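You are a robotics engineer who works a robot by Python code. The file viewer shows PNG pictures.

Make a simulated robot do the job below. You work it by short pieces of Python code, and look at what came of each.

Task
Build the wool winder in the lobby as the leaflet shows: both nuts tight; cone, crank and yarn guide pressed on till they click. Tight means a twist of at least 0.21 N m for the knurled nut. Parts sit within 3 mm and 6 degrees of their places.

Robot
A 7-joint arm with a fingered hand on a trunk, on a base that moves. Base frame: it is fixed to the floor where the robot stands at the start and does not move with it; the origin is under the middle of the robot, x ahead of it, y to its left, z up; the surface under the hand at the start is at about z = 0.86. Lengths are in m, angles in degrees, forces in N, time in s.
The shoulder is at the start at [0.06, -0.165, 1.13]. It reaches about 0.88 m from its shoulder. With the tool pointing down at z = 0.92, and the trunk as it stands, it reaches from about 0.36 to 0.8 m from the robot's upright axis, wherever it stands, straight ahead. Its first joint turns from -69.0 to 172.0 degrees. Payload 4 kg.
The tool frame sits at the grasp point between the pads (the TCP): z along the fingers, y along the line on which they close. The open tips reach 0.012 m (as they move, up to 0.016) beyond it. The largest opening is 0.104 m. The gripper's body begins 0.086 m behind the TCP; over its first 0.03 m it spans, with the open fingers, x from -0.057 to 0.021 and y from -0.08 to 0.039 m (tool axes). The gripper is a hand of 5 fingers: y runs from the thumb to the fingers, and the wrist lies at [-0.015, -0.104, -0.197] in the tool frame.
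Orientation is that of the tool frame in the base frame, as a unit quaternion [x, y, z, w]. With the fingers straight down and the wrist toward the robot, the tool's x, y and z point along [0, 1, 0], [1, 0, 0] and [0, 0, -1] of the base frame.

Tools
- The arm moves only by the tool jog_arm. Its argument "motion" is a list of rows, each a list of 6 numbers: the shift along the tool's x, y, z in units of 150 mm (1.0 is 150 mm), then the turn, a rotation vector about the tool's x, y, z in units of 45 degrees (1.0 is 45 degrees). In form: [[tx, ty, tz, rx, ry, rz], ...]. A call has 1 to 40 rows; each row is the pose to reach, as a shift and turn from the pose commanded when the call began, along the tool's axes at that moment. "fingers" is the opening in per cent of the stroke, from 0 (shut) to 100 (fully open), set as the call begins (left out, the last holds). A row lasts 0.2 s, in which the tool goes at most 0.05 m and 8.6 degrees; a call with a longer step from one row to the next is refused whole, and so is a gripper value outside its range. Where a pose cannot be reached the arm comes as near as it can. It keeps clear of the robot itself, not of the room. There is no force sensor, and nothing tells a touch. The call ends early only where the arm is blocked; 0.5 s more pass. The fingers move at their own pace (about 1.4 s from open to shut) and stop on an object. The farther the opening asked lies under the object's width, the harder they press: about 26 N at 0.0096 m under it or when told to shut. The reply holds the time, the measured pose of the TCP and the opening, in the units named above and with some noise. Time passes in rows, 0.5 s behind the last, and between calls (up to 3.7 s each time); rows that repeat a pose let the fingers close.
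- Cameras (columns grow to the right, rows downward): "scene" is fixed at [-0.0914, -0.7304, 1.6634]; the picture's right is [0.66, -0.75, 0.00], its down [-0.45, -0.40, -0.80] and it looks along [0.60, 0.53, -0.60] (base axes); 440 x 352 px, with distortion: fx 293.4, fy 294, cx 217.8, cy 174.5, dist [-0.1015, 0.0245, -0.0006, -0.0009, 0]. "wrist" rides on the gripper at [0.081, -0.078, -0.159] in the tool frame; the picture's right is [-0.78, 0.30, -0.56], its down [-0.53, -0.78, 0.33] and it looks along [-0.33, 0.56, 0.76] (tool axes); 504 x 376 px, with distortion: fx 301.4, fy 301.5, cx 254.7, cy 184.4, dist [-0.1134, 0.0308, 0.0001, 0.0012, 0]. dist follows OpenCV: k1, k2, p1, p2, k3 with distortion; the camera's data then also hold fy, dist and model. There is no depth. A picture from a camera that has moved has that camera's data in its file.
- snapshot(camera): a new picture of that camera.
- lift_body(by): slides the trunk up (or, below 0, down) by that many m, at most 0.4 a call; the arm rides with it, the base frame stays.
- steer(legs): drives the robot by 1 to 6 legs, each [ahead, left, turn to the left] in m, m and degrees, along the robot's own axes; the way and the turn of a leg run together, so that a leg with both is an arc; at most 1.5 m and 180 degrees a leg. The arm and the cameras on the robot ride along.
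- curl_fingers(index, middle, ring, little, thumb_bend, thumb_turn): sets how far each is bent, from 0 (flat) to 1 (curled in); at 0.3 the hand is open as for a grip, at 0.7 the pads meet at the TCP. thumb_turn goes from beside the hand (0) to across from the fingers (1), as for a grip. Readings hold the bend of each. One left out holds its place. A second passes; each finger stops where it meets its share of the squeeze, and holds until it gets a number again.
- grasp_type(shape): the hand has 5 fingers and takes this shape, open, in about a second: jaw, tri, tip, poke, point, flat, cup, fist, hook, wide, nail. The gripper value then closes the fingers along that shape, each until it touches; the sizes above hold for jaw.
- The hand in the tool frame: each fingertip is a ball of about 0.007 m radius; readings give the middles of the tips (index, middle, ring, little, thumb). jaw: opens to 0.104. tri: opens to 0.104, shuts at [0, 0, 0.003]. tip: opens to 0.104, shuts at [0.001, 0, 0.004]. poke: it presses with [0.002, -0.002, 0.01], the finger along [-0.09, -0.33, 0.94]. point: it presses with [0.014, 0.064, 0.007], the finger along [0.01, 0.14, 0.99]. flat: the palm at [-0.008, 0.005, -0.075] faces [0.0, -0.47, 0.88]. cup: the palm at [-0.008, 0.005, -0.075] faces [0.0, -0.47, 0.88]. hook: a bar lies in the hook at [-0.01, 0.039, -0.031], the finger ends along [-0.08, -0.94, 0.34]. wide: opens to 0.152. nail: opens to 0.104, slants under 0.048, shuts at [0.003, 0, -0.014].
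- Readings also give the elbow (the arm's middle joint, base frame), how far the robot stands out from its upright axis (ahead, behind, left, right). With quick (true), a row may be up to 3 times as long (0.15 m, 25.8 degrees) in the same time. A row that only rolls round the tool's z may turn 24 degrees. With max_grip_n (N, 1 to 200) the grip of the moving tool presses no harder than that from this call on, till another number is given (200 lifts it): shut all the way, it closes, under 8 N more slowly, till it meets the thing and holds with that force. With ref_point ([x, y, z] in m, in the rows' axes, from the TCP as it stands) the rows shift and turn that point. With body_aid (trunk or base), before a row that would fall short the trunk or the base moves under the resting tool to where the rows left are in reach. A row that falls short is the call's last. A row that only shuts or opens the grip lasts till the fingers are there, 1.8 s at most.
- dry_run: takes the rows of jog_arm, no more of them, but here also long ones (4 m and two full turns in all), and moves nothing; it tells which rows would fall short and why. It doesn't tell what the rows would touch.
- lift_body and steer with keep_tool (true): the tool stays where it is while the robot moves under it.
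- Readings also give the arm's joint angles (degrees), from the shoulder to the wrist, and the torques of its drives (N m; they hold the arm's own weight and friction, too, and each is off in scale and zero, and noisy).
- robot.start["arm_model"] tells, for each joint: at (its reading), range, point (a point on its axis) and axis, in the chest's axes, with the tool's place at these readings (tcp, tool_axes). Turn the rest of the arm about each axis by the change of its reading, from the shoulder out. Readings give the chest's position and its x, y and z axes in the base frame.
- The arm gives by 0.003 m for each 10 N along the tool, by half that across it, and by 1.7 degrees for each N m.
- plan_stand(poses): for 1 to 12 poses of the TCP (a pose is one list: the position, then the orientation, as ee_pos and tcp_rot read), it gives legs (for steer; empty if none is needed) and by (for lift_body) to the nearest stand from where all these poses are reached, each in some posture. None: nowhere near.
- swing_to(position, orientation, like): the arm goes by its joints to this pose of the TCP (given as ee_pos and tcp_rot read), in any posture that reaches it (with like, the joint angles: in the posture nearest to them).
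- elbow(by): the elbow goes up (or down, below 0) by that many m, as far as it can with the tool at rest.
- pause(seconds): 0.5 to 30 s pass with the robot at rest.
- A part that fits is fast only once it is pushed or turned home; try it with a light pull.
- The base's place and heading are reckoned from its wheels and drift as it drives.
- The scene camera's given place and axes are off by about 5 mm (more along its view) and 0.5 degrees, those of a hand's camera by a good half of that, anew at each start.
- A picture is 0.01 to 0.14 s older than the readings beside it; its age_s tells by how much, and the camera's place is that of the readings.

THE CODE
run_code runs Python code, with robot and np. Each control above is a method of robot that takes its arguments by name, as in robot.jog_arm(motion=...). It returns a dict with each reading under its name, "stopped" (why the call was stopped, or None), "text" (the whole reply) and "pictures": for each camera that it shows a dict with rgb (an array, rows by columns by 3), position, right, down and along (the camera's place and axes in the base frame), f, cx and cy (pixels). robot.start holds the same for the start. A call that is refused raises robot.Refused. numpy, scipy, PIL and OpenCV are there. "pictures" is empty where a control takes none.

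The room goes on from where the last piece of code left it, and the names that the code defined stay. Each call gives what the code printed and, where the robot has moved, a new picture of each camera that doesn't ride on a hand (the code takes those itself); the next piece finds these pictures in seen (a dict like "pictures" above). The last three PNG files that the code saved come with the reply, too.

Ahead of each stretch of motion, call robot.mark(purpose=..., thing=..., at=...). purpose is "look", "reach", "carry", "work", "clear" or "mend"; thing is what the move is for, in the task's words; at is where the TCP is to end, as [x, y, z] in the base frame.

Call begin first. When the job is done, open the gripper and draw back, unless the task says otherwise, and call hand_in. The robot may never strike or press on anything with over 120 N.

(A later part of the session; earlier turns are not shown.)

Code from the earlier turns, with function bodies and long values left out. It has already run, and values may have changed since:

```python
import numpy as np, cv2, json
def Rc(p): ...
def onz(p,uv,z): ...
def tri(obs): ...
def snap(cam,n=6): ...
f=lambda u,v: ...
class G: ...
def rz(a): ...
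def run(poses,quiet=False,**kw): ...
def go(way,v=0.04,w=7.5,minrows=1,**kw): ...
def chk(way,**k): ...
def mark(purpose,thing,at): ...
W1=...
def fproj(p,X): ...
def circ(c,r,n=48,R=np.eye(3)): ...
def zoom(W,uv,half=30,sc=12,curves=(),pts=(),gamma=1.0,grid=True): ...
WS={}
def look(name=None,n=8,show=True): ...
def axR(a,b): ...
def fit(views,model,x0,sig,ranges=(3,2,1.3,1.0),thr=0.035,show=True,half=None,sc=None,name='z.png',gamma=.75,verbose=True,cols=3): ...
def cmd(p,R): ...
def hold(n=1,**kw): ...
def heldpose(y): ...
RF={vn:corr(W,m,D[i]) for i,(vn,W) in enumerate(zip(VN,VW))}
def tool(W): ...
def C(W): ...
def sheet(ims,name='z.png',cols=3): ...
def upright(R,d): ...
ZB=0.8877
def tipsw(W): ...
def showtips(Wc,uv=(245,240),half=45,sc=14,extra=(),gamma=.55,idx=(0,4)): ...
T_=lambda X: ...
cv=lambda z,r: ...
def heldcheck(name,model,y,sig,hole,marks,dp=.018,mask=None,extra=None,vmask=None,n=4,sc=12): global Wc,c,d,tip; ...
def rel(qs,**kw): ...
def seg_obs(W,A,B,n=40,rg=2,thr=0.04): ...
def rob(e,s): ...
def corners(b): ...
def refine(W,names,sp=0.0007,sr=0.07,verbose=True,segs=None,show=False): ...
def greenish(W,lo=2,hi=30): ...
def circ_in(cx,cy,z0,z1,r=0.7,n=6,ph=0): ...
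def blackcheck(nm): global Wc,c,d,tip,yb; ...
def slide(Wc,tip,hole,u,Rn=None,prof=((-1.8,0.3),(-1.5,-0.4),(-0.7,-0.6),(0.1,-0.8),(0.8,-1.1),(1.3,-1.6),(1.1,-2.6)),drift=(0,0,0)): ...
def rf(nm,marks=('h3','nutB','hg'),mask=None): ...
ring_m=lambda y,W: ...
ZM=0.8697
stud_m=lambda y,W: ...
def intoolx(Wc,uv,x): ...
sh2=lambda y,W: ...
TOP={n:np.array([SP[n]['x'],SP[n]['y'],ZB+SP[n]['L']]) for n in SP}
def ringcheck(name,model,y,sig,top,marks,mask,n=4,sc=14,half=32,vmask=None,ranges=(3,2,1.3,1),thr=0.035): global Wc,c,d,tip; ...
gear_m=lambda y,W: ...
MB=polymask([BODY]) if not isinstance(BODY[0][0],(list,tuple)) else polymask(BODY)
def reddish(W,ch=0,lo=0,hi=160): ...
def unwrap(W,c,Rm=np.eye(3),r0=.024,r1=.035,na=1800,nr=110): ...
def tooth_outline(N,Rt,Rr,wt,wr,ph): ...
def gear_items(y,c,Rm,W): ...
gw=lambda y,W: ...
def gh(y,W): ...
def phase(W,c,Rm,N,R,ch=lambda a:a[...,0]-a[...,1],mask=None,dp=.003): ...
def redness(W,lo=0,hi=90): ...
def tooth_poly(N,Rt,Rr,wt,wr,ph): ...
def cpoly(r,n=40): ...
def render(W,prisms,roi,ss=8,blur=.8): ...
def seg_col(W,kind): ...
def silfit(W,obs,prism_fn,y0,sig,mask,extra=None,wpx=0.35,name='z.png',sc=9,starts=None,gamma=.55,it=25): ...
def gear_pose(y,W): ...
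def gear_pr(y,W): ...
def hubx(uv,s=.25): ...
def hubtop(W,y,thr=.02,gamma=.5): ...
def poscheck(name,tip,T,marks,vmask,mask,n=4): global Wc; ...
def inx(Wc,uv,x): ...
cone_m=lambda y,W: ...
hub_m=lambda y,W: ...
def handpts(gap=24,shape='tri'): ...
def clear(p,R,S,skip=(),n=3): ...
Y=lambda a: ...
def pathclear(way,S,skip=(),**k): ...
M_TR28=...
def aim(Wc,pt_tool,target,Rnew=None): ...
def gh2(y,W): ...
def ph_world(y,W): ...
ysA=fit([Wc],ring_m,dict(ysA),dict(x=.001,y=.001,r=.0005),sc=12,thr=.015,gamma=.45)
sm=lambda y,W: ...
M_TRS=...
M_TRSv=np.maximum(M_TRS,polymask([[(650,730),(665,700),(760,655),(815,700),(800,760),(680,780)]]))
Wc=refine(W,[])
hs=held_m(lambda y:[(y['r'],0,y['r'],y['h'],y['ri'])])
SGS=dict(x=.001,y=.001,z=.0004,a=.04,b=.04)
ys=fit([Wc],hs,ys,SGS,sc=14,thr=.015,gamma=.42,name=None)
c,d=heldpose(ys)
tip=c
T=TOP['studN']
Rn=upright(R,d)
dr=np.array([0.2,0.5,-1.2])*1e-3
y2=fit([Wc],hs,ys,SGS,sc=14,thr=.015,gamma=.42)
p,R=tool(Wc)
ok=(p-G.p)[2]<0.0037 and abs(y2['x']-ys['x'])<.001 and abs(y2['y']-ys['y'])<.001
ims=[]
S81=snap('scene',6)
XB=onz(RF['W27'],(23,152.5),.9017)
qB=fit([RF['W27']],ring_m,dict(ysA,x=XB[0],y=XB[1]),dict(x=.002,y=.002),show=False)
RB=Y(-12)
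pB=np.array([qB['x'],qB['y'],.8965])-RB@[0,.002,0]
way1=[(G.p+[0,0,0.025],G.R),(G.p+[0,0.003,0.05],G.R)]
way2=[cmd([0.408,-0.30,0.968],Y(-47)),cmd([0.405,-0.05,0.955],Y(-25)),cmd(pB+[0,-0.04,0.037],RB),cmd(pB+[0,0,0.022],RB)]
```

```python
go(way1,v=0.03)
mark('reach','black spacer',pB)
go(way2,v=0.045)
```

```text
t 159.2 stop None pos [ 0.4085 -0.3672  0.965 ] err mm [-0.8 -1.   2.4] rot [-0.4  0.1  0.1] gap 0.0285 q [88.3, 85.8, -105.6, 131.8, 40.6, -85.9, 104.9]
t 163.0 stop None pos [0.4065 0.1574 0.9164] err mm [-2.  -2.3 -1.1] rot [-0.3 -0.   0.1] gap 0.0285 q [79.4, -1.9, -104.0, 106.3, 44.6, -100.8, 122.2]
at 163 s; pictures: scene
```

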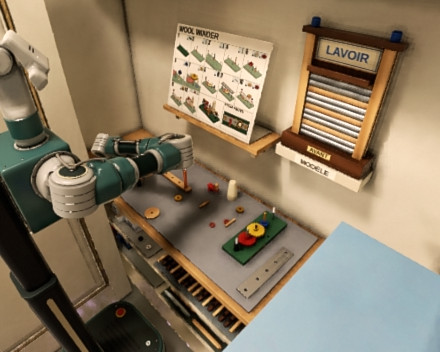

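```python
W=look('W82',n=6); W['mask']=M_TR28; Wc=refine(W,['rackh','nutA'],segs=[]); Wc['mask']=M_TR28; RF['W82']=Wc; p,R=tool(Wc); print((p-G.p)*1e3)
qB=fit([Wc],ring_m,dict(qB),dict(x=.002,y=.002),sc=12,thr=.015,gamma=.45)
```

```text
tool [0.4066 0.1588 0.9169] off mm [-1.86 -0.94 -0.6 ] rot [-0.33  0.03  0.19]
refine d [0. 0. 0. 0. 0. 0.] sd [0.7 0.7 0.7]  []
[-1.863  -0.9424 -0.5979]
x=408.25(0.08) y=160.10(0.09) n [109] rms 0.38
at 163 s; pictures: w.png, z.png
```

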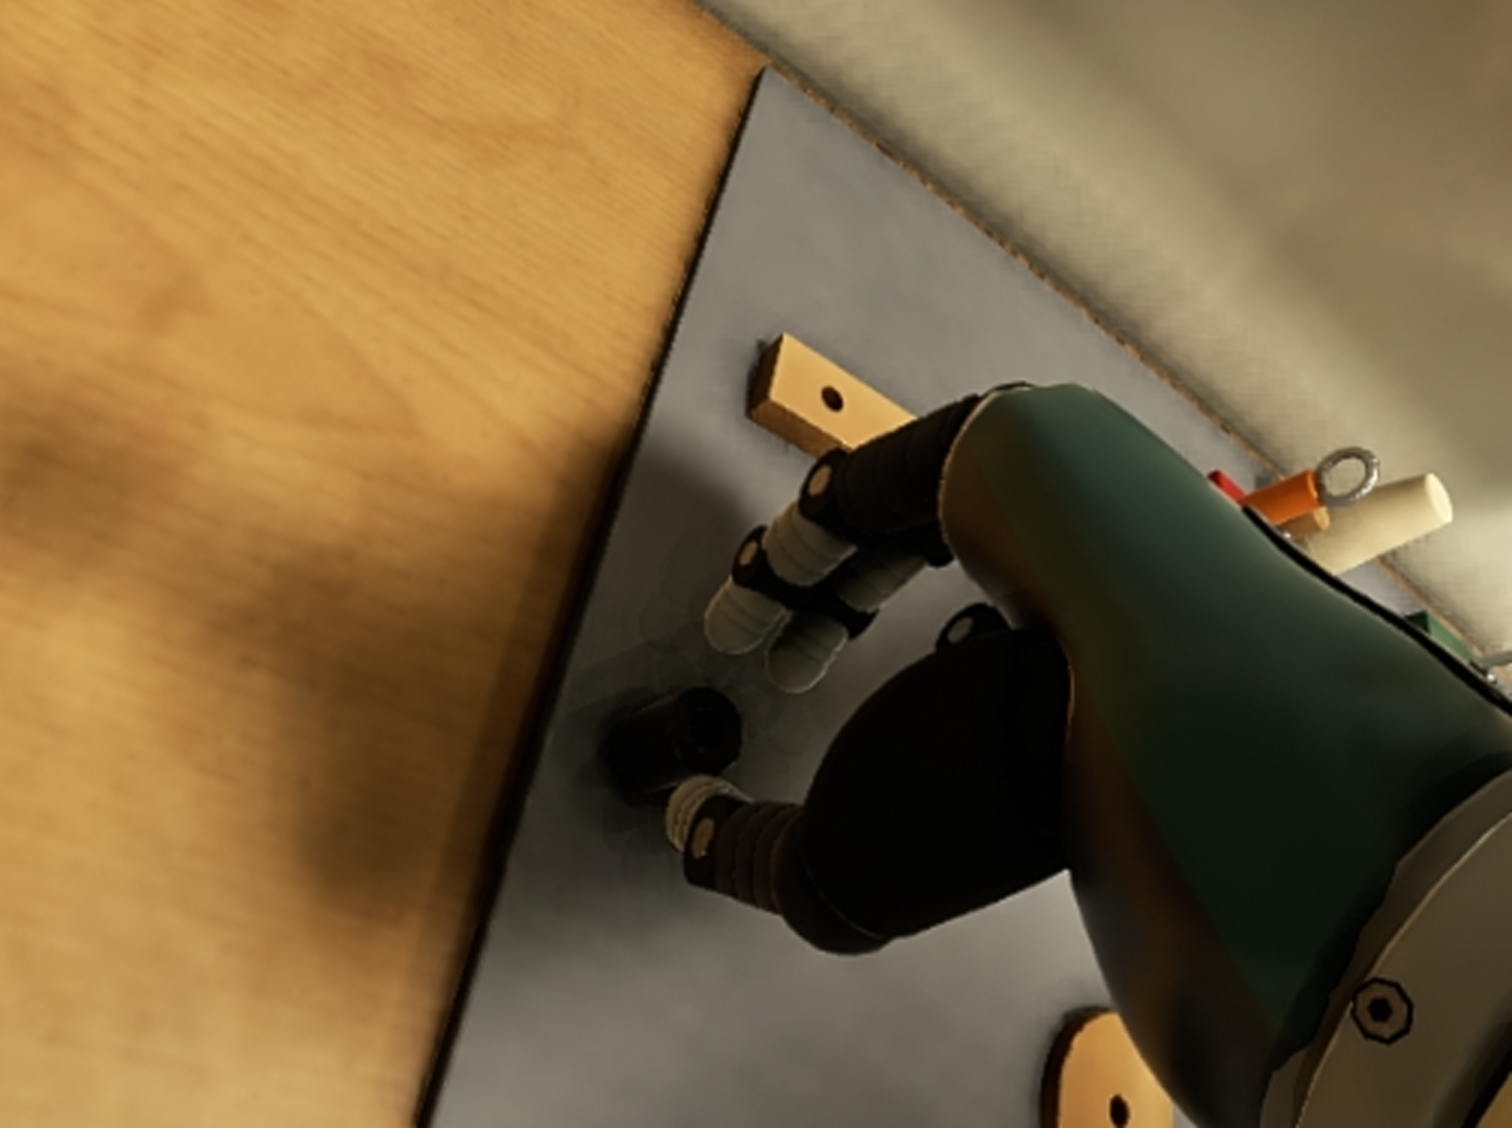

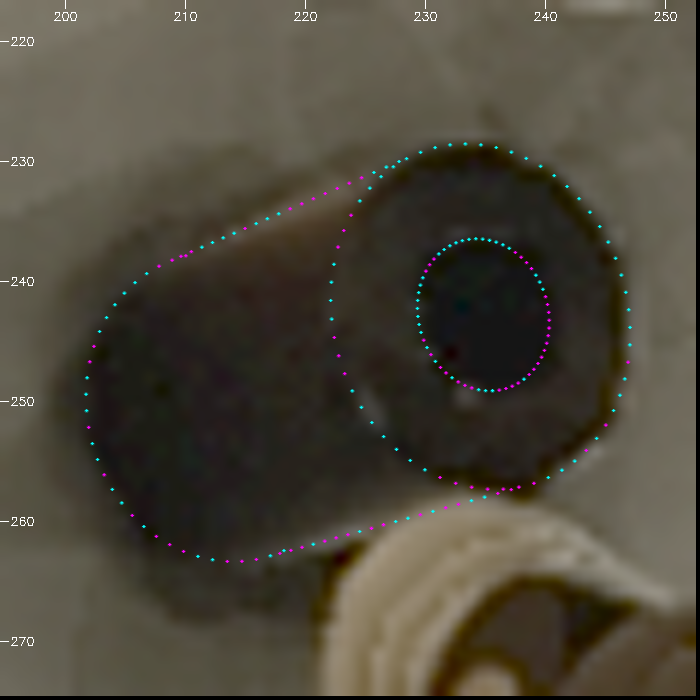

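```python
gp=np.array([0,0.0018,0.004]); tg=np.array([qB['x'],qB['y'],.8925])
go([aim(Wc,gp,tg-np.array([0.3e-3,1.2e-3,0.8e-3]),RB)],v=0.008)
W=look('W83',n=3,show=False); W['mask']=M_TR28; Wg=refine(W,['rackh'],segs=[]); Wg['mask']=M_TR28; p,R=tool(Wg)
q=fit([Wg],ring_m,dict(qB),dict(x=.0015,y=.0015),sc=12,thr=.015,gamma=.45)
cg=R.T@(np.array([q['x'],q['y'],ZM])-p); print('bottom in tool',cg*1e3)
if abs(cg[0])<.0012 and abs(cg[1]-.0018)<.0015:
    hold(1,fingers=8,max_grip_n=8); print(np.round(G.last['fingertips'],4))
    mark('carry','black spacer',[.6053,-.3817,.915])
    G.off=np.array([-1.0,1.8,1.0])*1e-3
    tips_=np.array([0,0.002,cg[2]]); RT=Y(24); pt=TOP['studF']+[0,0,0.006]-RT@tips_
    way=[(G.p+[0,-0.002,0.02],G.R),cmd([0.415,0.09,0.95],Y(-9)),cmd([0.44,-0.08,0.975],Y(2)),cmd([0.52,-0.25,0.99],Y(17)),cmd(pt+[-0.008,0.035,0.008],RT),cmd(pt,RT)]
    pathclear(way,np.vstack([handpts(14),[[0,.002,.016,.010]]])); r=chk(way)
```

```text
t 164.2 stop None pos [0.4077 0.1598 0.8956] err mm [-0.4 -0.4 -0.7] rot [-0.2 -0.3 -0.2] gap 0.0285 q [74.9, -1.6, -103.7, 104.8, 40.0, -101.5, 121.1]
tool [0.4064 0.1607 0.8954] off mm [-1.65  0.53 -0.92] rot [-0.34 -0.23 -0.13]
refine d [0. 0. 0. 0. 0. 0.] sd [0.7 0.7 0.7]  []
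x=407.89(0.08) y=160.53(0.09) n [109] rms 0.41
bottom in tool [ 0.081   1.3868 25.686 ]
t 165.5 stop None pos [0.4077 0.1597 0.8956] err mm [-0.4 -0.5 -0.7] rot [-0.2 -0.3 -0.2] gap 0.0141 q [75.0, -1.6, -103.7, 104.8, 40.0, -101.4, 121.1]
[[ 0.0086  0.0121  0.0042]
 [-0.0076  0.0144  0.0026]
 [-0.0244 -0.0071 -0.0603]
 [-0.036  -0.0069 -0.0669]
 [ 0.0004 -0.013   0.0021]]
[(6.7, 'studF'), (20.3, 'shelf2'), (20.6, 'shelf'), (23.9, 'wall'), (31.9, 'brass'), (40.4, 'guidering'), (54.4, 'guide')]
17 every row is in reach
at 166 s; pictures: scene, z.png
```

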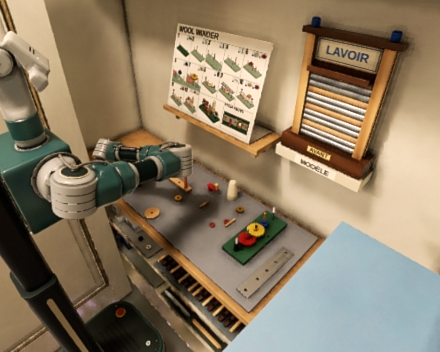

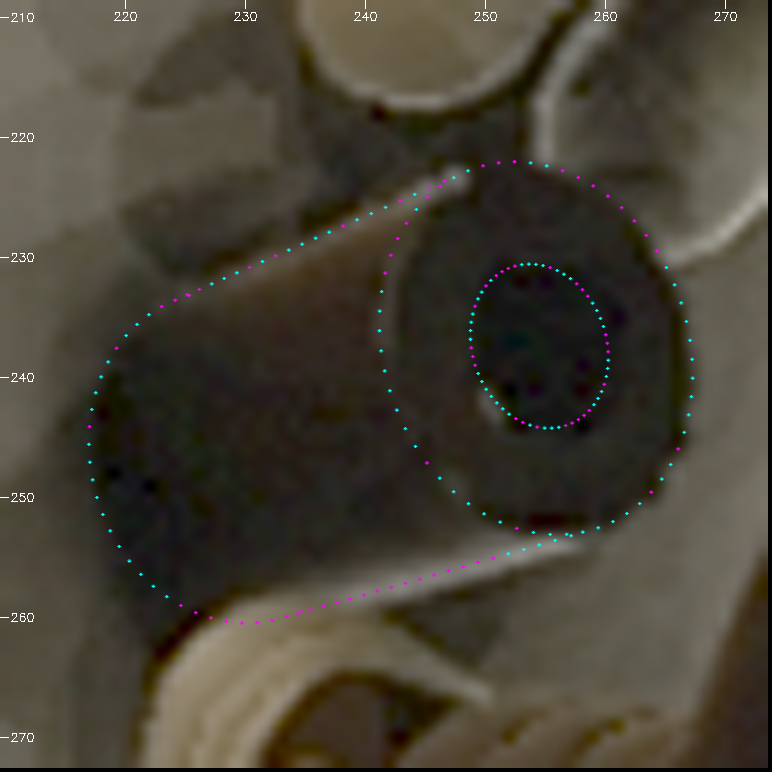

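```python
go(way,v=0.045)
```

```text
t 169.8 stop None pos [ 0.6037 -0.3835  0.9772] err mm [-0.8  0.8  0.5] rot [-0.  -0.1 -0.2] gap 0.0131 q [91.4, 69.1, -102.8, 80.6, 103.0, -42.8, -18.1]
at 170 s; pictures: scene
```

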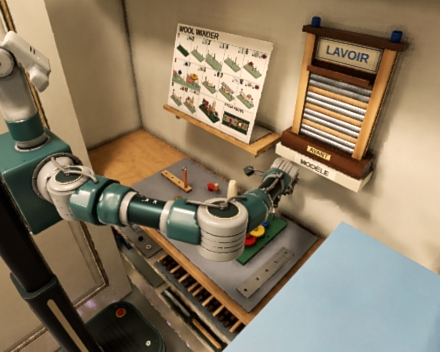

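```python
W=look('W84',n=8); W['mask']=M_TRSv; Wc=refine(W,['nutB']); Wc['mask']=M_TRS; RF['W84']=Wc; p,R=tool(Wc)
ys=dict(x=0.0,y=.002,z=.0257,a=0,b=0,r=.0098,h=.032,ri=.0046)
ys=fit([Wc],hs,ys,SGS,sc=14,thr=.015,gamma=.42,name=None); ims=G.ims
c,d=heldpose(ys); tip=c; T=TOP['studF']; print('bore-top',(p+R@tip-T)*1e3,'dir',R@d,'off',(p-G.p)*1e3)
sheet(ims+[zoom(Wc,fproj(Wc,T-[0,0,.02])[0],30,14,[(circ(T-[0,0,z],.004),(255,0,255)) for z in (.001,.022,.058)],gamma=.55)])
```

```text
tool [ 0.6043 -0.3833  0.9772] off mm [-0.17  1.03  0.47] rot [-0.36 -0.13 -0.17]
refine d [ 0.54  0.6  -0.35  0.05 -0.01 -0.01] sd [0.31 0.3  0.24] {'nutB': [0.1, -0.2]} [(21, 0.16), (24, 0.11), (15, 0.05)]
x=-2.09(0.19) y=2.26(0.24) z=25.56(0.35) a=39.28(7.20) b=18.29(5.26) n [97] rms 0.39
bore-top [ 2.5344 -1.9414  5.2283] dir [-0.0269 -0.0363 -0.999 ] off [0.4041 1.7681 0.096 ]
at 170 s; pictures: w.png, z.png
```

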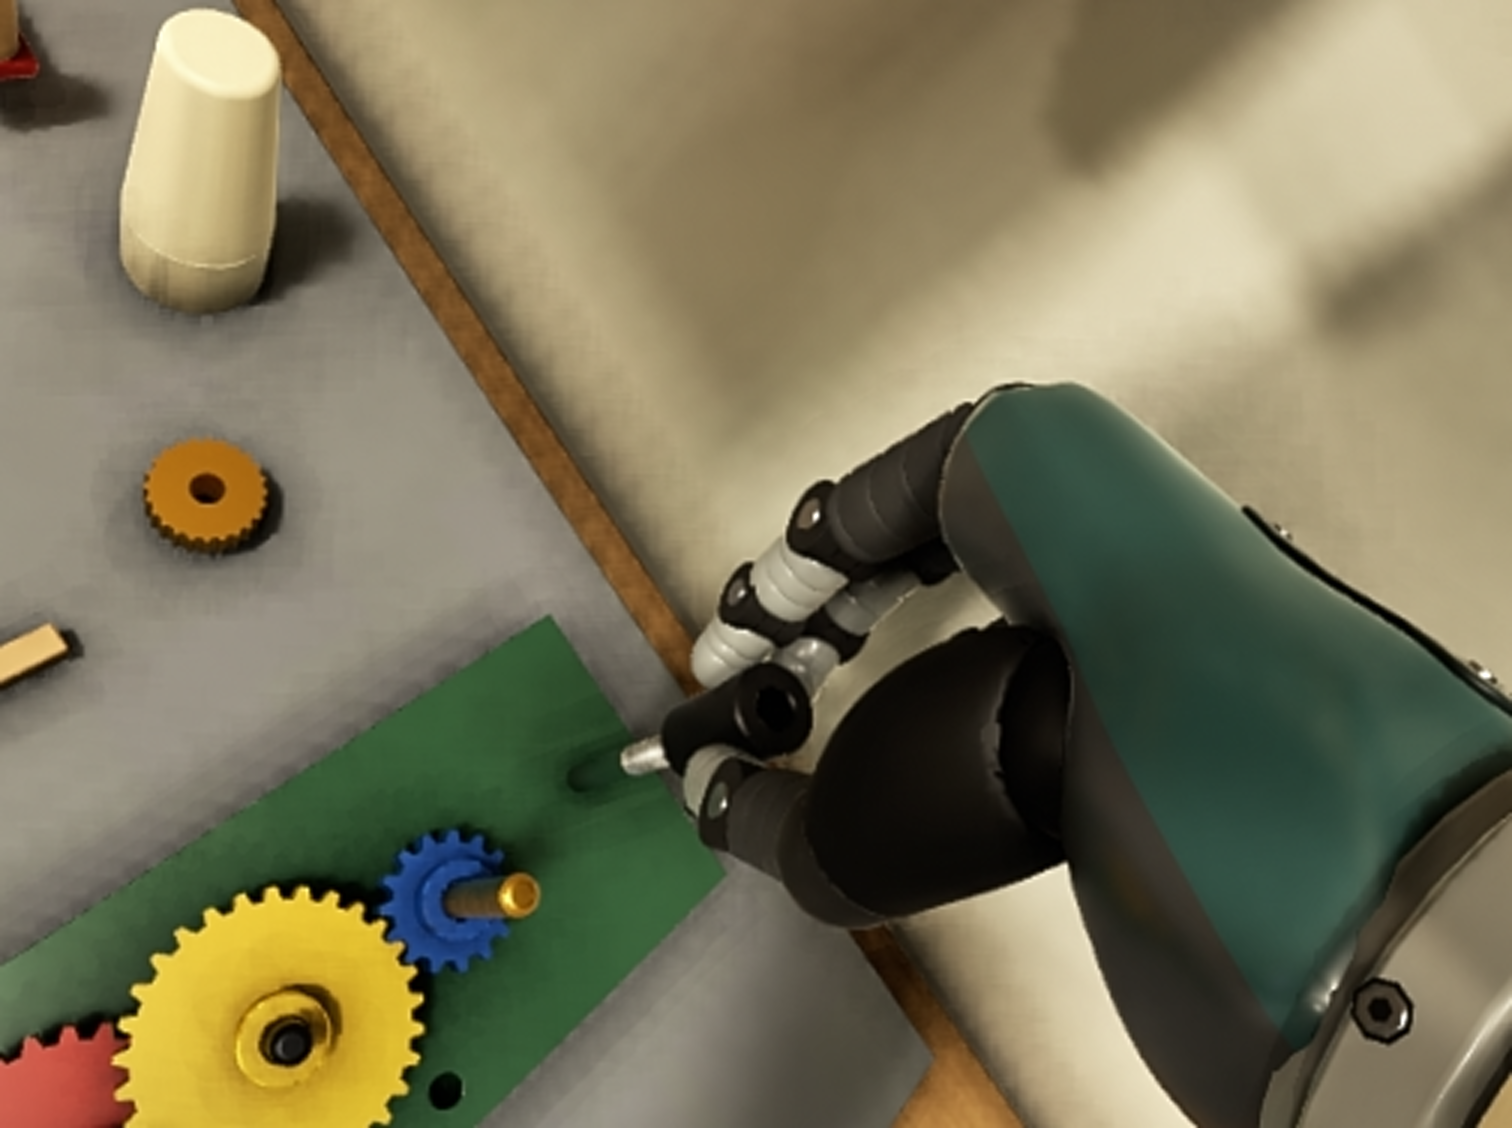

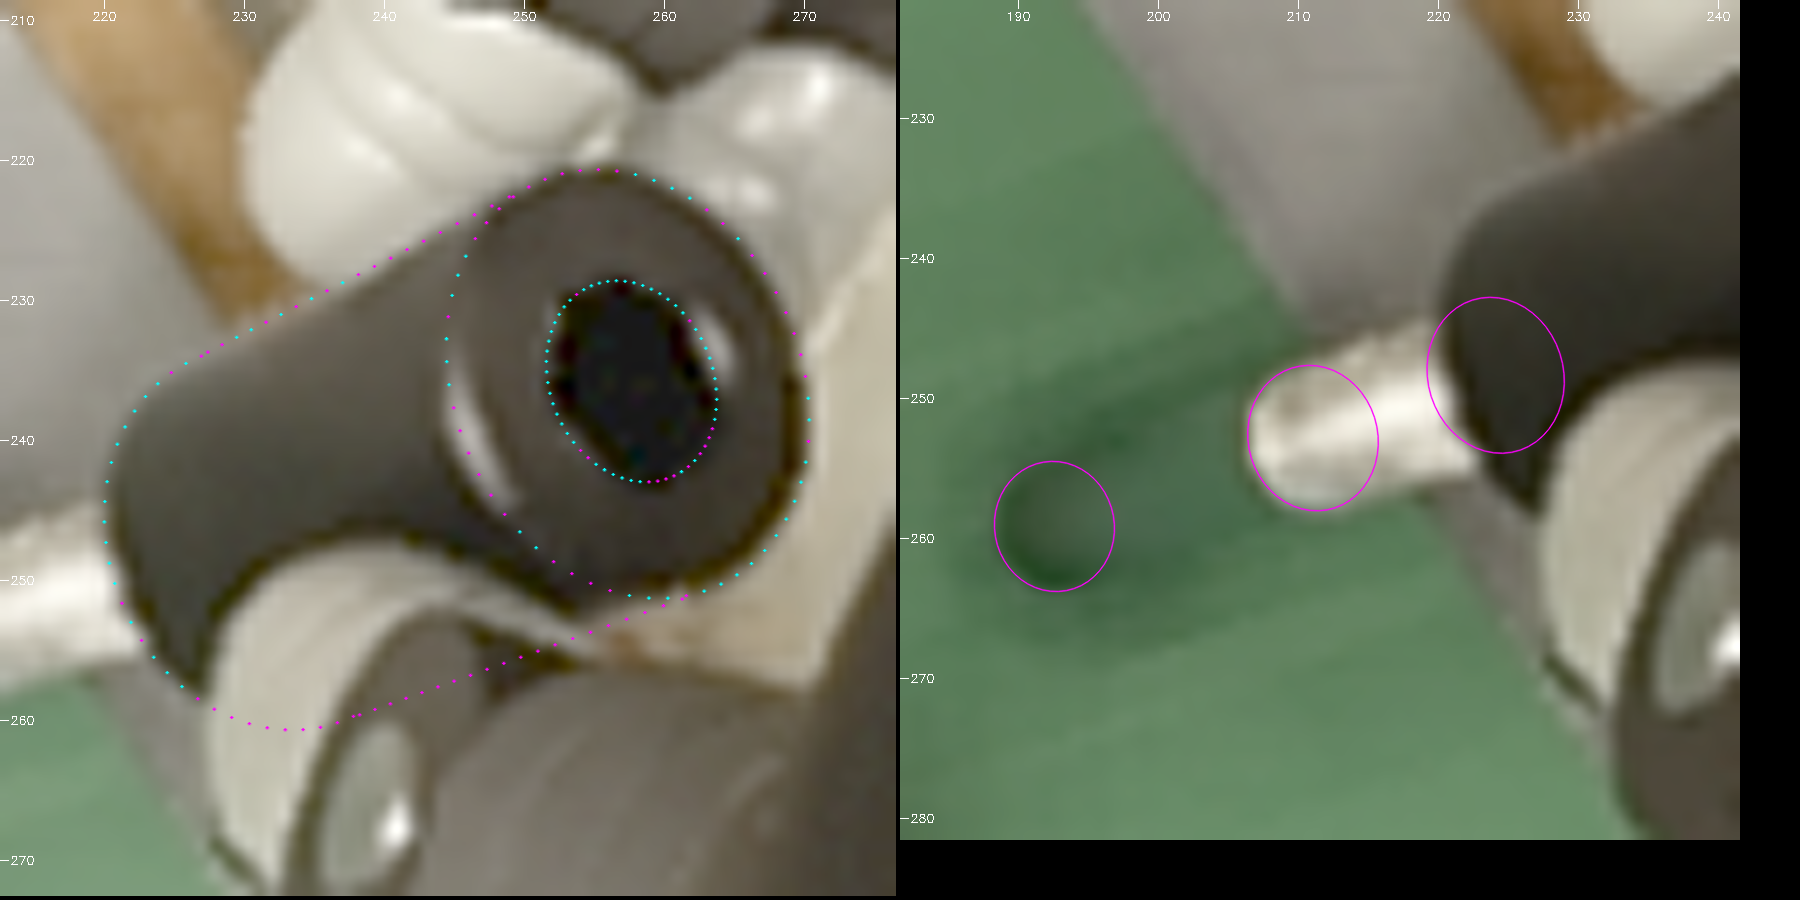

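```python
Rn=upright(R,d); dr=np.array([-0.6,0.3,0.7])*1e-3
run([aim(Wc,tip,T+np.array(q)*1e-3-dr,Rn) for q in [(0.3,-0.3,4),(0,0,2.8),(0,0,1.5),(0,0,0),(0,0,-2),(0,0,-4),(0,0,-5.5)]])
poscheck('W85',tip,T,['nutB'],M_TRSv,M_TRS)
y2=fit([Wc],hs,ys,SGS,sc=14,thr=.015,gamma=.42); p,R=tool(Wc)
```

```text
t 171.5 stop None pos [ 0.6011 -0.3825  0.9659] err mm [-0.8  1.1  0.7] rot [-0.3 -0.3  0.1] gap 0.0131 q [88.6, 70.3, -101.7, 81.0, 106.1, -39.5, -21.3]
tool [ 0.601  -0.3829  0.9659] off mm [-0.86  0.73  0.72] rot [-0.45 -0.24  0.15]
refine d [ 0.89  0.69 -0.51  0.06 -0.02 -0.02] sd [0.3  0.29 0.23] {'nutB': [0.1, -0.1]} [(24, 0.11), (15, 0.08), (13, 0.06)]
p [ 601.93 -382.05  965.41] off [0.08 1.55 0.22] tip-T [ 0.33 -0.54 -6.07]
x=-2.23(0.20) y=2.25(0.22) z=25.54(0.35) a=36.92(6.07) b=26.06(5.31) n [99] rms 0.42
at 172 s; pictures: scene, z.png
```

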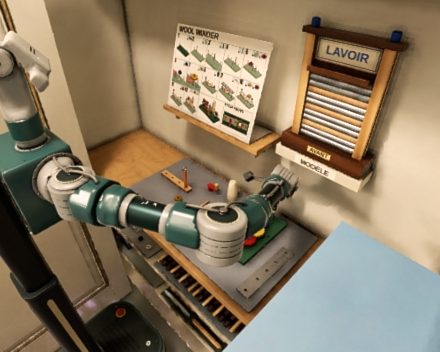

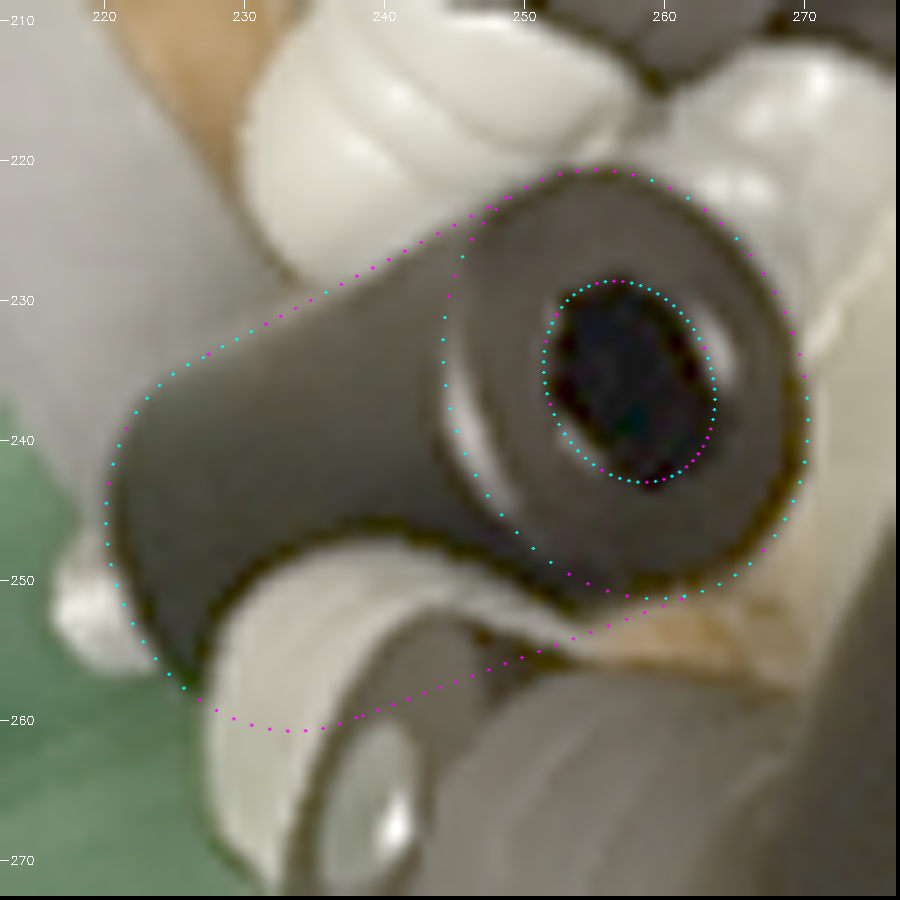

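```python
w_=[aim(Wc,tip,np.r_[T[:2]+[0.0003,-0.0001],ZB+0.0002],rz(4)@R)]
print(clear(w_[0][0]+[0,.0015,.0005],w_[0][1],handpts(27),skip=('studF',)))
go(w_,v=0.011)
mark('clear','black spacer',[.602,-.382,.975])
hold(1,fingers=27)
W=look('W86',n=4)
```

```text
[(9.8, 'brass'), (25.4, 'wall'), (54.0, 'black')]
t 173.5 stop None pos [ 0.603  -0.3832  0.9148] err mm [1.2 0.2 1.6] rot [ 0.   0.1 -0. ] gap 0.0115 q [80.1, 67.6, -99.0, 75.4, 113.9, -36.4, -33.9]
t 175.0 stop None pos [ 0.6    -0.3836  0.9135] err mm [-1.8 -0.2  0.3] rot [ 0.   0.1 -0. ] gap 0.0272 q [80.1, 67.6, -99.0, 75.4, 113.9, -36.4, -33.9]
tool [ 0.601  -0.3828  0.9136] off mm [-0.78  0.66  0.44] rot [-0.01  0.03  0.02]
at 175 s; pictures: scene, w.png
```

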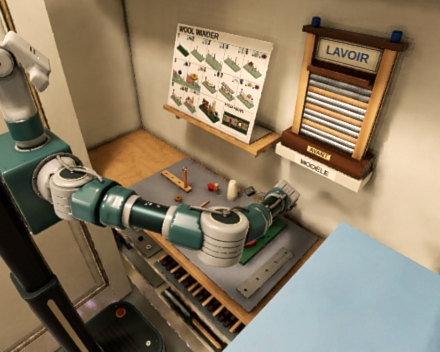

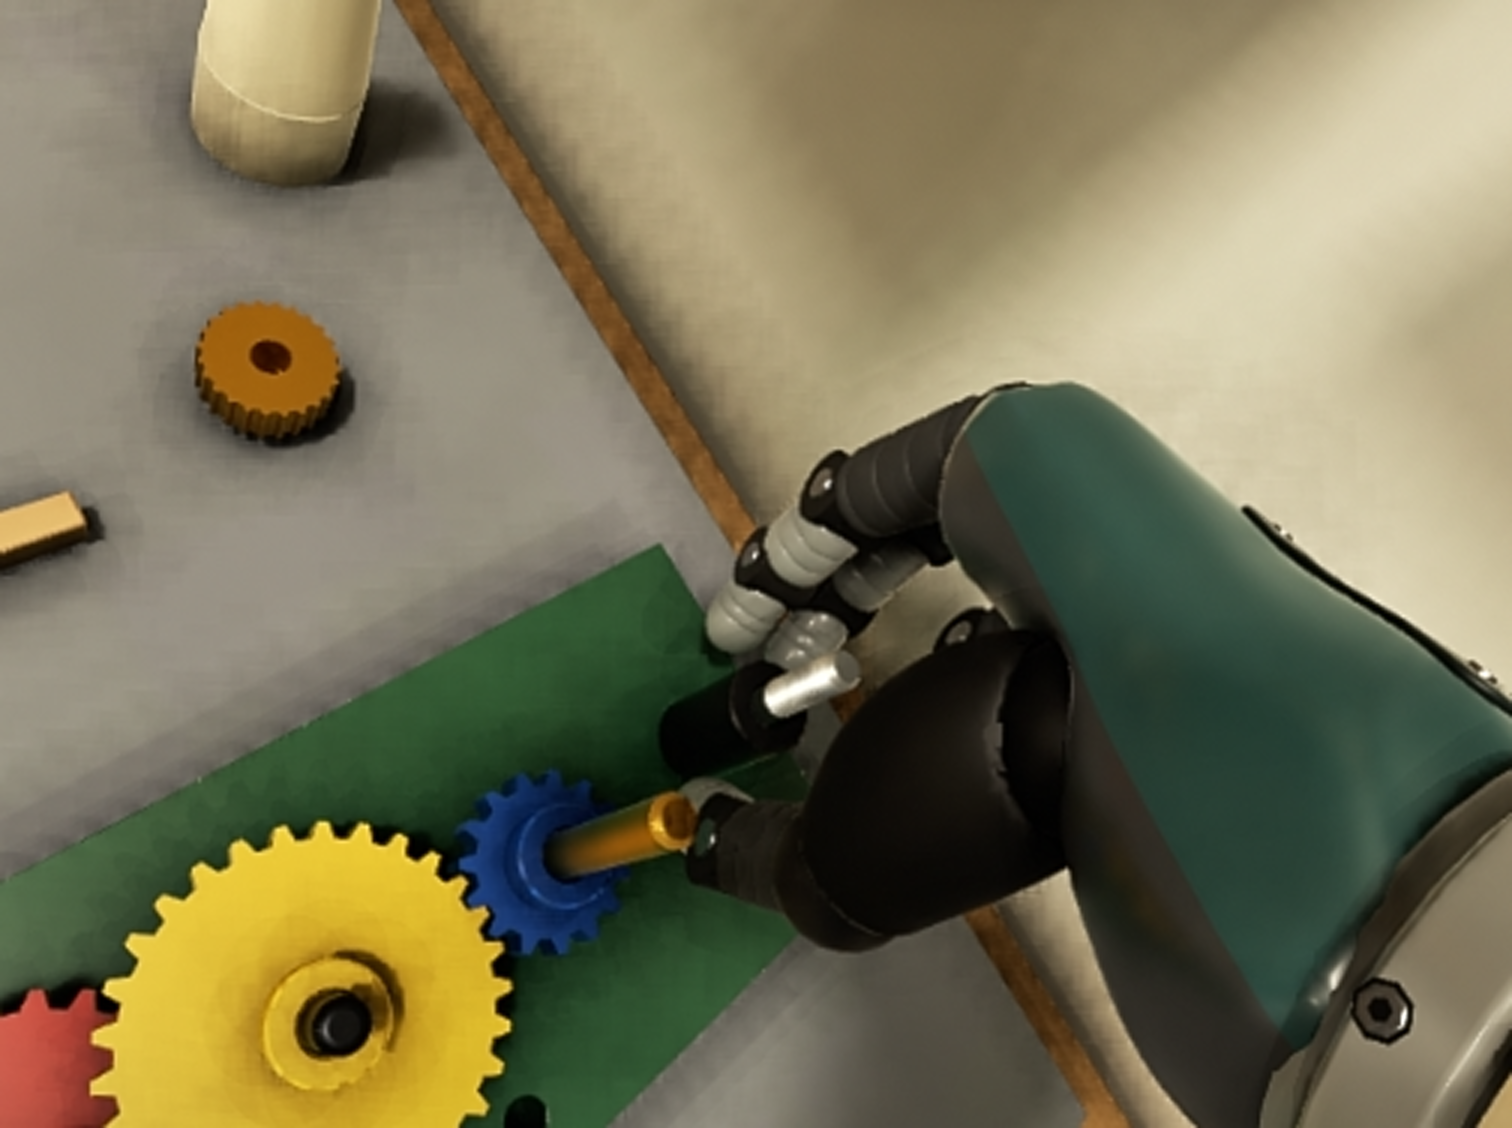

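```python
S86=snap('scene',8); p,R=tool(C(WS['W86']))
am=robot.start['arm_model']; print({k:(v if k!='joints' else [j['range'] for j in v]) for k,v in am.items()})
cam=p+R@np.array([.081,-.078,-.159])
def sph(W,c,r):
    v=c-W['position']; v/=np.linalg.norm(v); a=np.cross(v,[0,0,1]); a/=np.linalg.norm(a); b=np.cross(v,a); return circ(c,r,R=np.c_[a,b,v])
sh=np.array([[.555,.13,1.16],[.555,-.315,1.16],[.69,-.315,1.16]])
im=zoom(S86,(262,180),50,14,[(sph(S86,cam,.015),(255,0,255)),(sph(S86,p+R@np.array([-.015,-.104,-.197]),.042),(255,255,0)),(sh,(0,255,255)),(sh+[0,0,.025],(0,255,255))],gamma=.7)
sheet([im])
```

```text
{'at': [137.58, 32.14, -101.63, 115.3, 95.55, -80.88, 81.79], 'range': [[-66.0, 170.0], [-23.0, 147.0], [-147.0, 147.0], [2.0, 144.0], [-164.0, 164.0], [-115.0, 115.0], [-172.0, 172.0]], 'point': [[0.0576, -0.0928, 0.0002], [0.0576, -0.1628, 0.0003], [0.1158, -0.217, 0.0643], [0.2614, -0.3267, 0.2186], [0.2973, -0.2292, 0.2276], [0.3426, -0.0165, 0.218], [0.3759, -0.0167, 0.1742]], 'axis': [[0.0, -1.0, 0.0019], [0.7396, -0.0013, -0.6731], [0.5699, -0.5308, 0.6273], [-0.6522, 0.1721, 0.7382], [0.2084, 0.9771, -0.0438], [0.7885, -0.1413, 0.5986], [0.6044, -0.0023, -0.7967]], 'slides': [False, False, False, False, False, False, False], 'tcp': [0.4477, -0.0021, 0.0211], 'tool_axes': [[0.0002, 1.0, -0.0027], [1.0, -0.0002, 0.0033], [0.0033, -0.0027, -1.0]]}
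at 175 s; pictures: z.png
```

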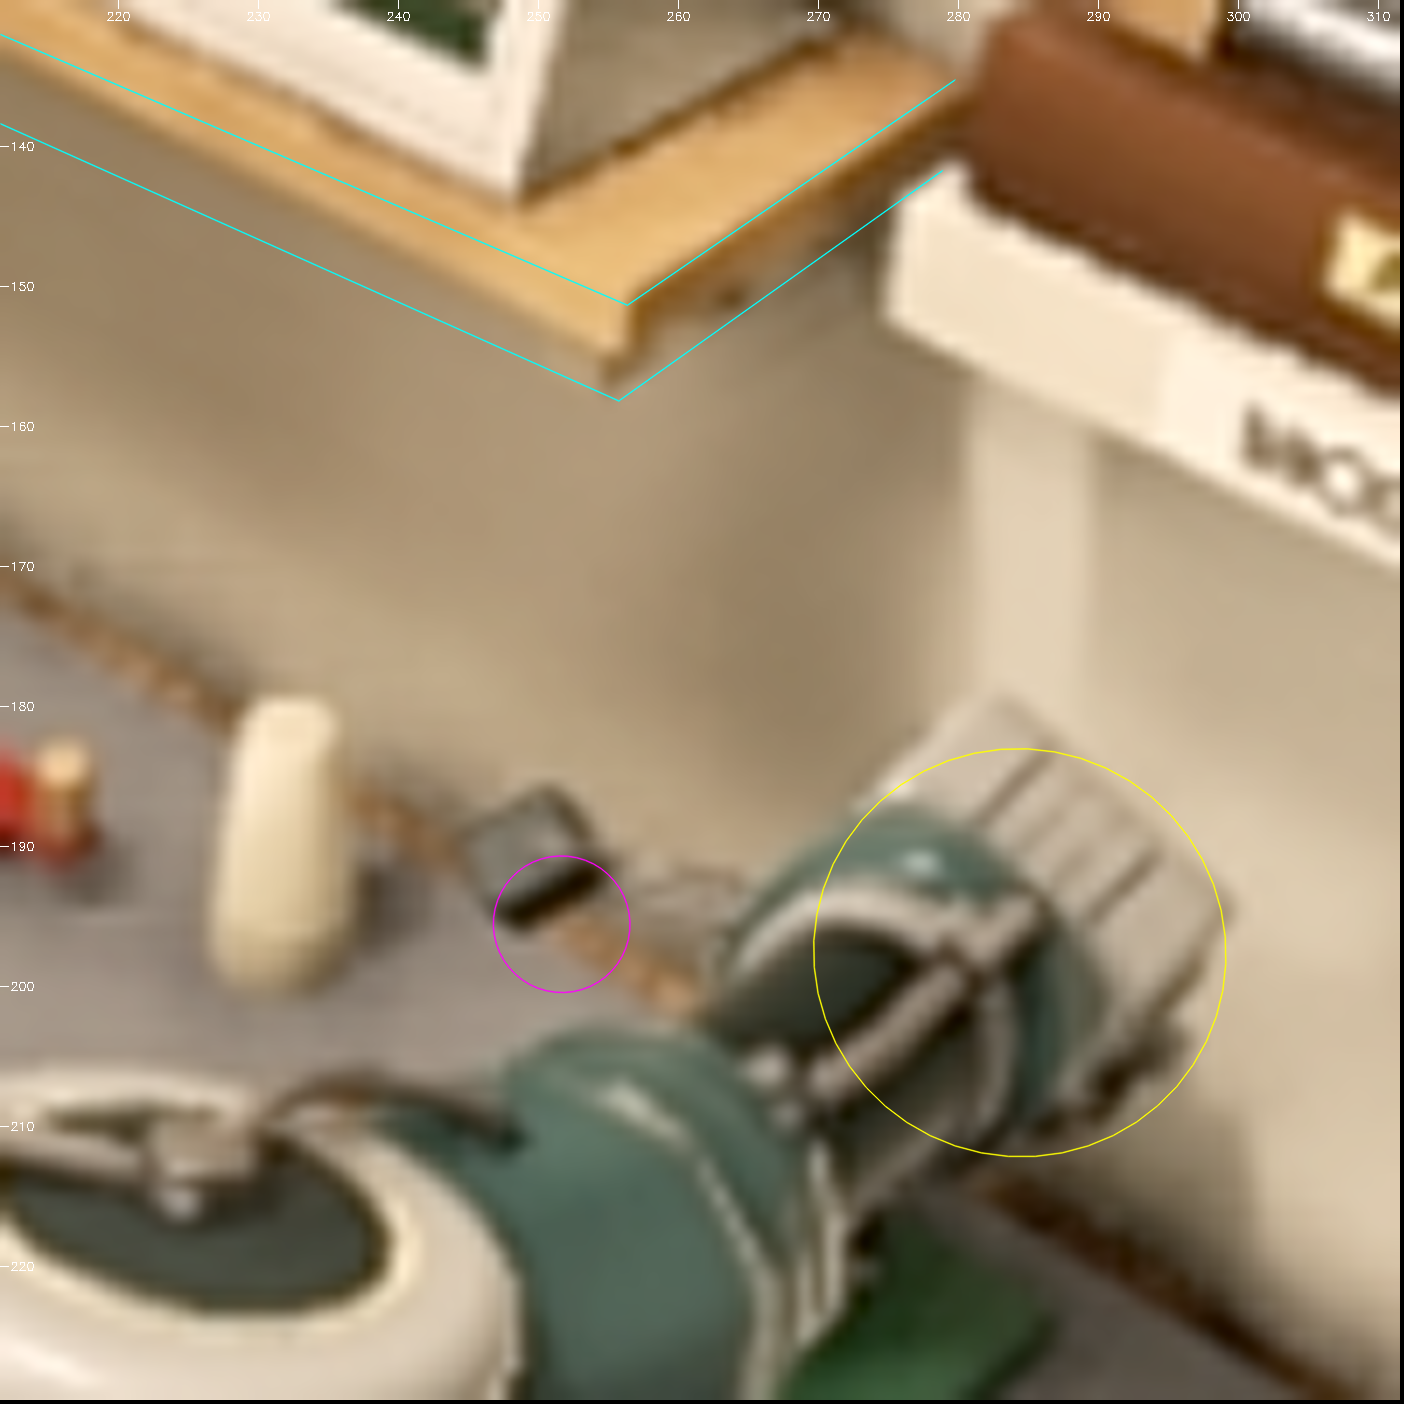

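```python
W81c=WS['W81']; W81c['mask']=M_TR28; W81c=refine(W81c,[]); W81c['mask']=M_TR28; RF['W81']=W81c
for nm,Wk,pts in [('W79',RF['W79'],[(725,403),(772,523),(668,372),(752,366),(887,938)]),('W81',W81c,[(821,320),(933,581),(760,282),(848,280),(1027,936)]),('W57',RF['W57'],[(920,940),(960,1095)]),('W73',RF['W73'],[(990,1025)]),('W61',RF['W61'],[(1068,152),(1130,232),(1225,352),(1278,425)])]:
    print(nm,np.round([onz(Wk,f(*q),.8757) for q in pts],4)[:,:2].tolist())
print(tri([(RF['W79'],f(725,403)),(W81c,f(821,320)),(RF['W61'],f(1068,152))]) )
print(tri([(RF['W79'],f(725,403)),(W81c,f(821,320))]) )
up=[(G.p+[0,0,0.06],G.R)]
for yaw in (87,-93):
    print(yaw); r=chk(up+[cmd([.507,-.376,.975],Y(yaw))]); r=chk(up+[cmd([.507,-.376,.975],Y(yaw)),cmd([.415,-.49,.93],Y(yaw-1)),cmd([.415,-.49,.881],Y(yaw-1))])
```

```text
refine d [ 0.47  0.62  0.93  0.   -0.03  0.1 ] sd [0.26 0.22 0.28]  [(31, 0.0), (7, -0.09), (22, 0.03), (6, -0.06)]
W79 [[0.5151, -0.497], [0.4627, -0.4921], [0.5327, -0.477], [0.5284, -0.5198], [0.3069, -0.4564]]
W81 [[0.515, -0.4967], [0.4167, -0.4882], [0.5321, -0.4769], [0.5293, -0.5213], [0.3071, -0.4554]]
W57 [[0.3733, -0.4839], [0.3191, -0.4794]]
W73 [[0.3732, -0.4843]]
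W61 [[0.5149, -0.4996], [0.4609, -0.4924], [0.3728, -0.4863], [0.3188, -0.479]]
(array([ 0.5151, -0.4966,  0.8763]), [[0.0, -0.2], [0.3, -0.4], [-0.1, 0.4]])
(array([ 0.5154, -0.4978,  0.8748]), [[-0.0, -0.0], [0.0, 0.0]])
87
11 every row is in reach

17 every row is in reach

-93
19 every row is in reach

26 every row is in reach
at 175 s; pictures: scene
```

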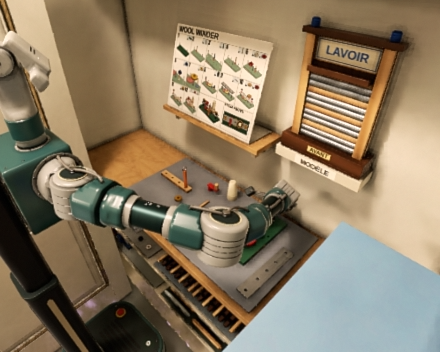

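```python
Xs=np.array([.555,-.315,1.165]); ims=[]
allW={k:v for k,v in globals().items() if isinstance(v,dict) and 'rgb' in v and 'position' in v and v['rgb'].shape[1]==504}; allW.update(WS)
for k,Wk in allW.items():
    cc=(Xs-Wk['position'])@Rc(Wk)
    if cc[2]>0.03 and abs(cc[0]/cc[2])<1.1 and abs(cc[1]/cc[2])<.8:
        uv=fproj(Wk,Xs)[0]; print(k,uv.round(),Wk['position'].round(3))
        im=zoom(Wk,uv,90,3,[(sh,(0,255,255)),(sh+[0,0,.025],(0,255,255))]); cv2.putText(im,k,(30,50),0,1,(255,255,0),2); ims.append(im)
if ims: sheet(ims)
for z in (1.0,1.1,1.2,1.3,1.4): print(z,onz(S86,(342,224),z).round(3))
print([k for k in allW if k not in WS])
```

```text
W0 [484. 281.] [0.375 0.075 1.309]
W1 [339. 365.] [ 0.265 -0.023  1.403]
W2 [193. 407.] [ 0.317 -0.19   1.399]
W3 [398. 188.] [ 0.352 -0.106  1.31 ]
1.0 [ 0.638 -0.605  1.   ]
1.1 [ 0.528 -0.624  1.1  ]
1.2 [ 0.418 -0.643  1.2  ]
1.3 [ 0.308 -0.662  1.3  ]
1.4 [ 0.198 -0.681  1.4  ]
['W0', 'W1', 'W2', 'W', 'W3', 'W4', 'W4b', 'Wc', 'W13c', 'W29c', 'Wg', 'W39c', 'v2', 'W45c', 'Wc_', 'W40c', 'Wq', 'Wk', 'W60c', 'W67c', 'W72c', 'W81c']
at 175 s; pictures: z.png
```

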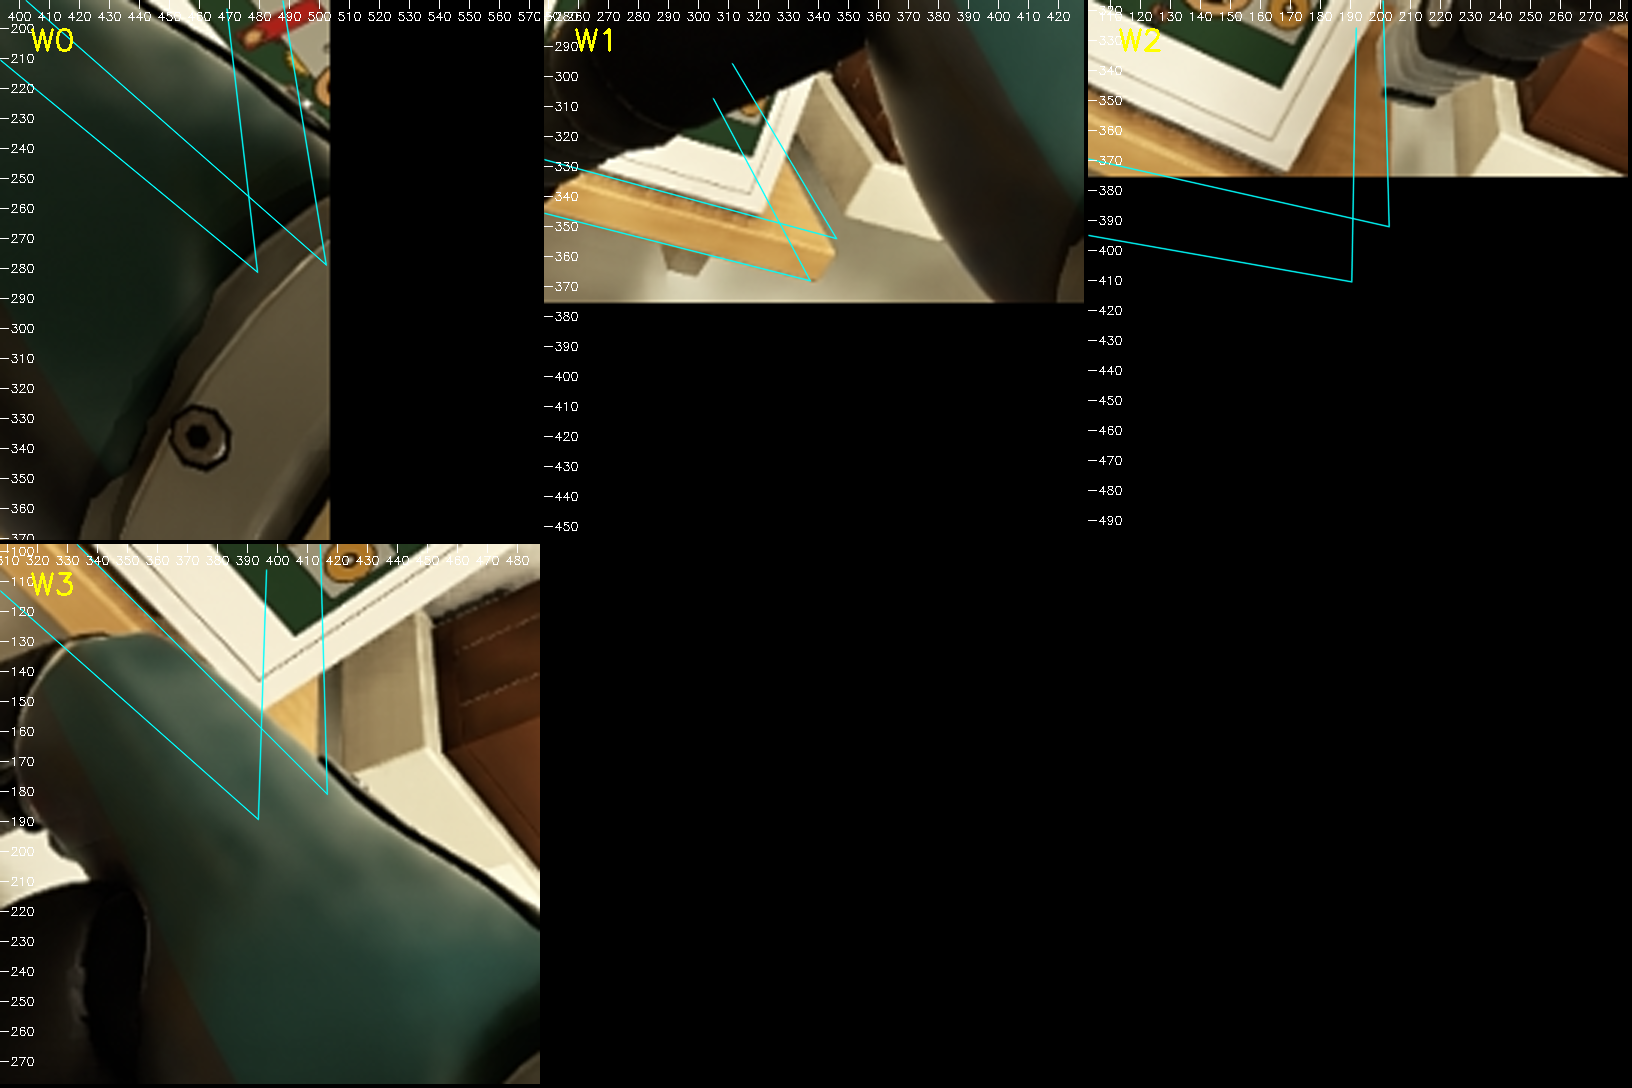

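```python
S=S81
kp=[np.array([.6134,-.186,.9535]),np.array([.5872,-.1217,.924]),np.array([.5072,-.376,.9105]),np.array([.5324,-.477,.8757]),np.array([.5288,-.5206,.8757]),np.array([.307,-.456,.8757]),np.array([.4094,.1613,.886]),np.array([.5723,-.2575,.884])]
sheet([zoom(S,(262,245),55,9,pts=kp,gamma=.7),zoom(S,(185,190),55,9,pts=kp,gamma=.7),zoom(C(W1),(315,355),35,14),zoom(S,(262,150),35,14,gamma=.8)],cols=2)
print([fproj(S,k)[0].round(1).tolist() for k in kp])
```

```text
[[233.3, 184.2], [216.4, 186.4], [256.3, 231.6], [284.0, 249.0], [294.7, 256.4], [237.6, 290.7], [139.0, 185.1], [240.4, 211.3]]
at 175 s; pictures: z.png
```

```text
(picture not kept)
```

```python
W1c=C(W1); so_=np.array([1.0,2.5])
print(tri([(W1c,(339.5,368)),(S,np.array((255.3,156))+so_)]), tri([(W1c,(345.3,358)),(S,np.array((256.5,151.5))+so_)]), tri([(W1c,(299.5,366.5)),(S,np.array((264,151.5))+so_)]))
def bridge_items(y,c,Rm,W):
    L,B,t=y['L']/2,y['B']/2,y['t']; P=[];T=[];V=[]; o=Rm.T@(W['position']-c)
    cs=[(-L,-B),(L,-B),(L,B),(-L,B)]
    for i in range(4):
        a=np.array(cs[i]);b=np.array(cs[(i+1)%4]); n=40 if i%2==0 else 10; e=(b-a)/np.linalg.norm(b-a); nrm=np.array([e[1],-e[0]]); front=(o[:2]-a)@nrm>0
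        for s in np.linspace(.03,.97,n):
            q=a+(b-a)*s
            P.append([*q,t]);T.append([*e,0]);V.append(True); P.append([*q,0]);T.append([*e,0]);V.append(front and (o[:2]-a)@nrm/o[2]>0.25)
    for hx in (-.098,-.044,0,.044,.098):
        for a in np.linspace(0,2*np.pi,24,endpoint=False):
            P.append([hx+y['rh']*np.cos(a),y['rh']*np.sin(a),t]);T.append([-np.sin(a),np.cos(a),0]);V.append(True)
    return [dict(P=c+np.array(P)@Rm.T,T=np.array(T)@Rm.T,V=np.array(V))]
def bridge_pose(y,W):
    if y.get('held'):
        p,R=tool(W); return p+R@np.array([y['x'],y['y'],y['z']]),R@np.diag([1,-1,-1.])@axR(y['a'],y['b'])@rz(np.degrees(y['ph']))
    return np.array([y['x'],y['y'],y['z']]),axR(y['a'],y['b'])@rz(np.degrees(y['ph']))
bm=lambda y,W:bridge_items(y,*bridge_pose(y,W),W)
br=dict(x=.4172,y=-.4882,z=ZM,a=0,b=0,ph=-.089,L=.227,B=.044,t=.006,rh=.0045)
br=fit2([RF['W79'],W81c,RF['W57'],RF['W73'],RF['W60']],bm,br,dict(x=.001,y=.001,ph=.01,L=.002,B=.001,t=.002,rh=.0005),ranges=(3,2,1.3,1),sc=4,thr=.03)
```

```text
(array([ 0.5538, -0.3186,  1.1622]), [[-0.1, 1.0], [0.2, -0.4]]) (array([ 0.5559, -0.32  ,  1.1783]), [[-0.1, 0.9], [0.2, -0.4]]) (array([ 0.6161, -0.3026,  1.1226]), [[2.4, -11.7], [-2.5, 4.6]])
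x=416.76(0.07) y=-488.37(0.12) ph=-90.01(0.79) L=228.63(0.27) B=44.29(0.18) t=5.76(0.12) rh=4.69(0.06) n [80, 71, 84, 63, 71] rms 0.32
at 175 s; pictures: z.png
```

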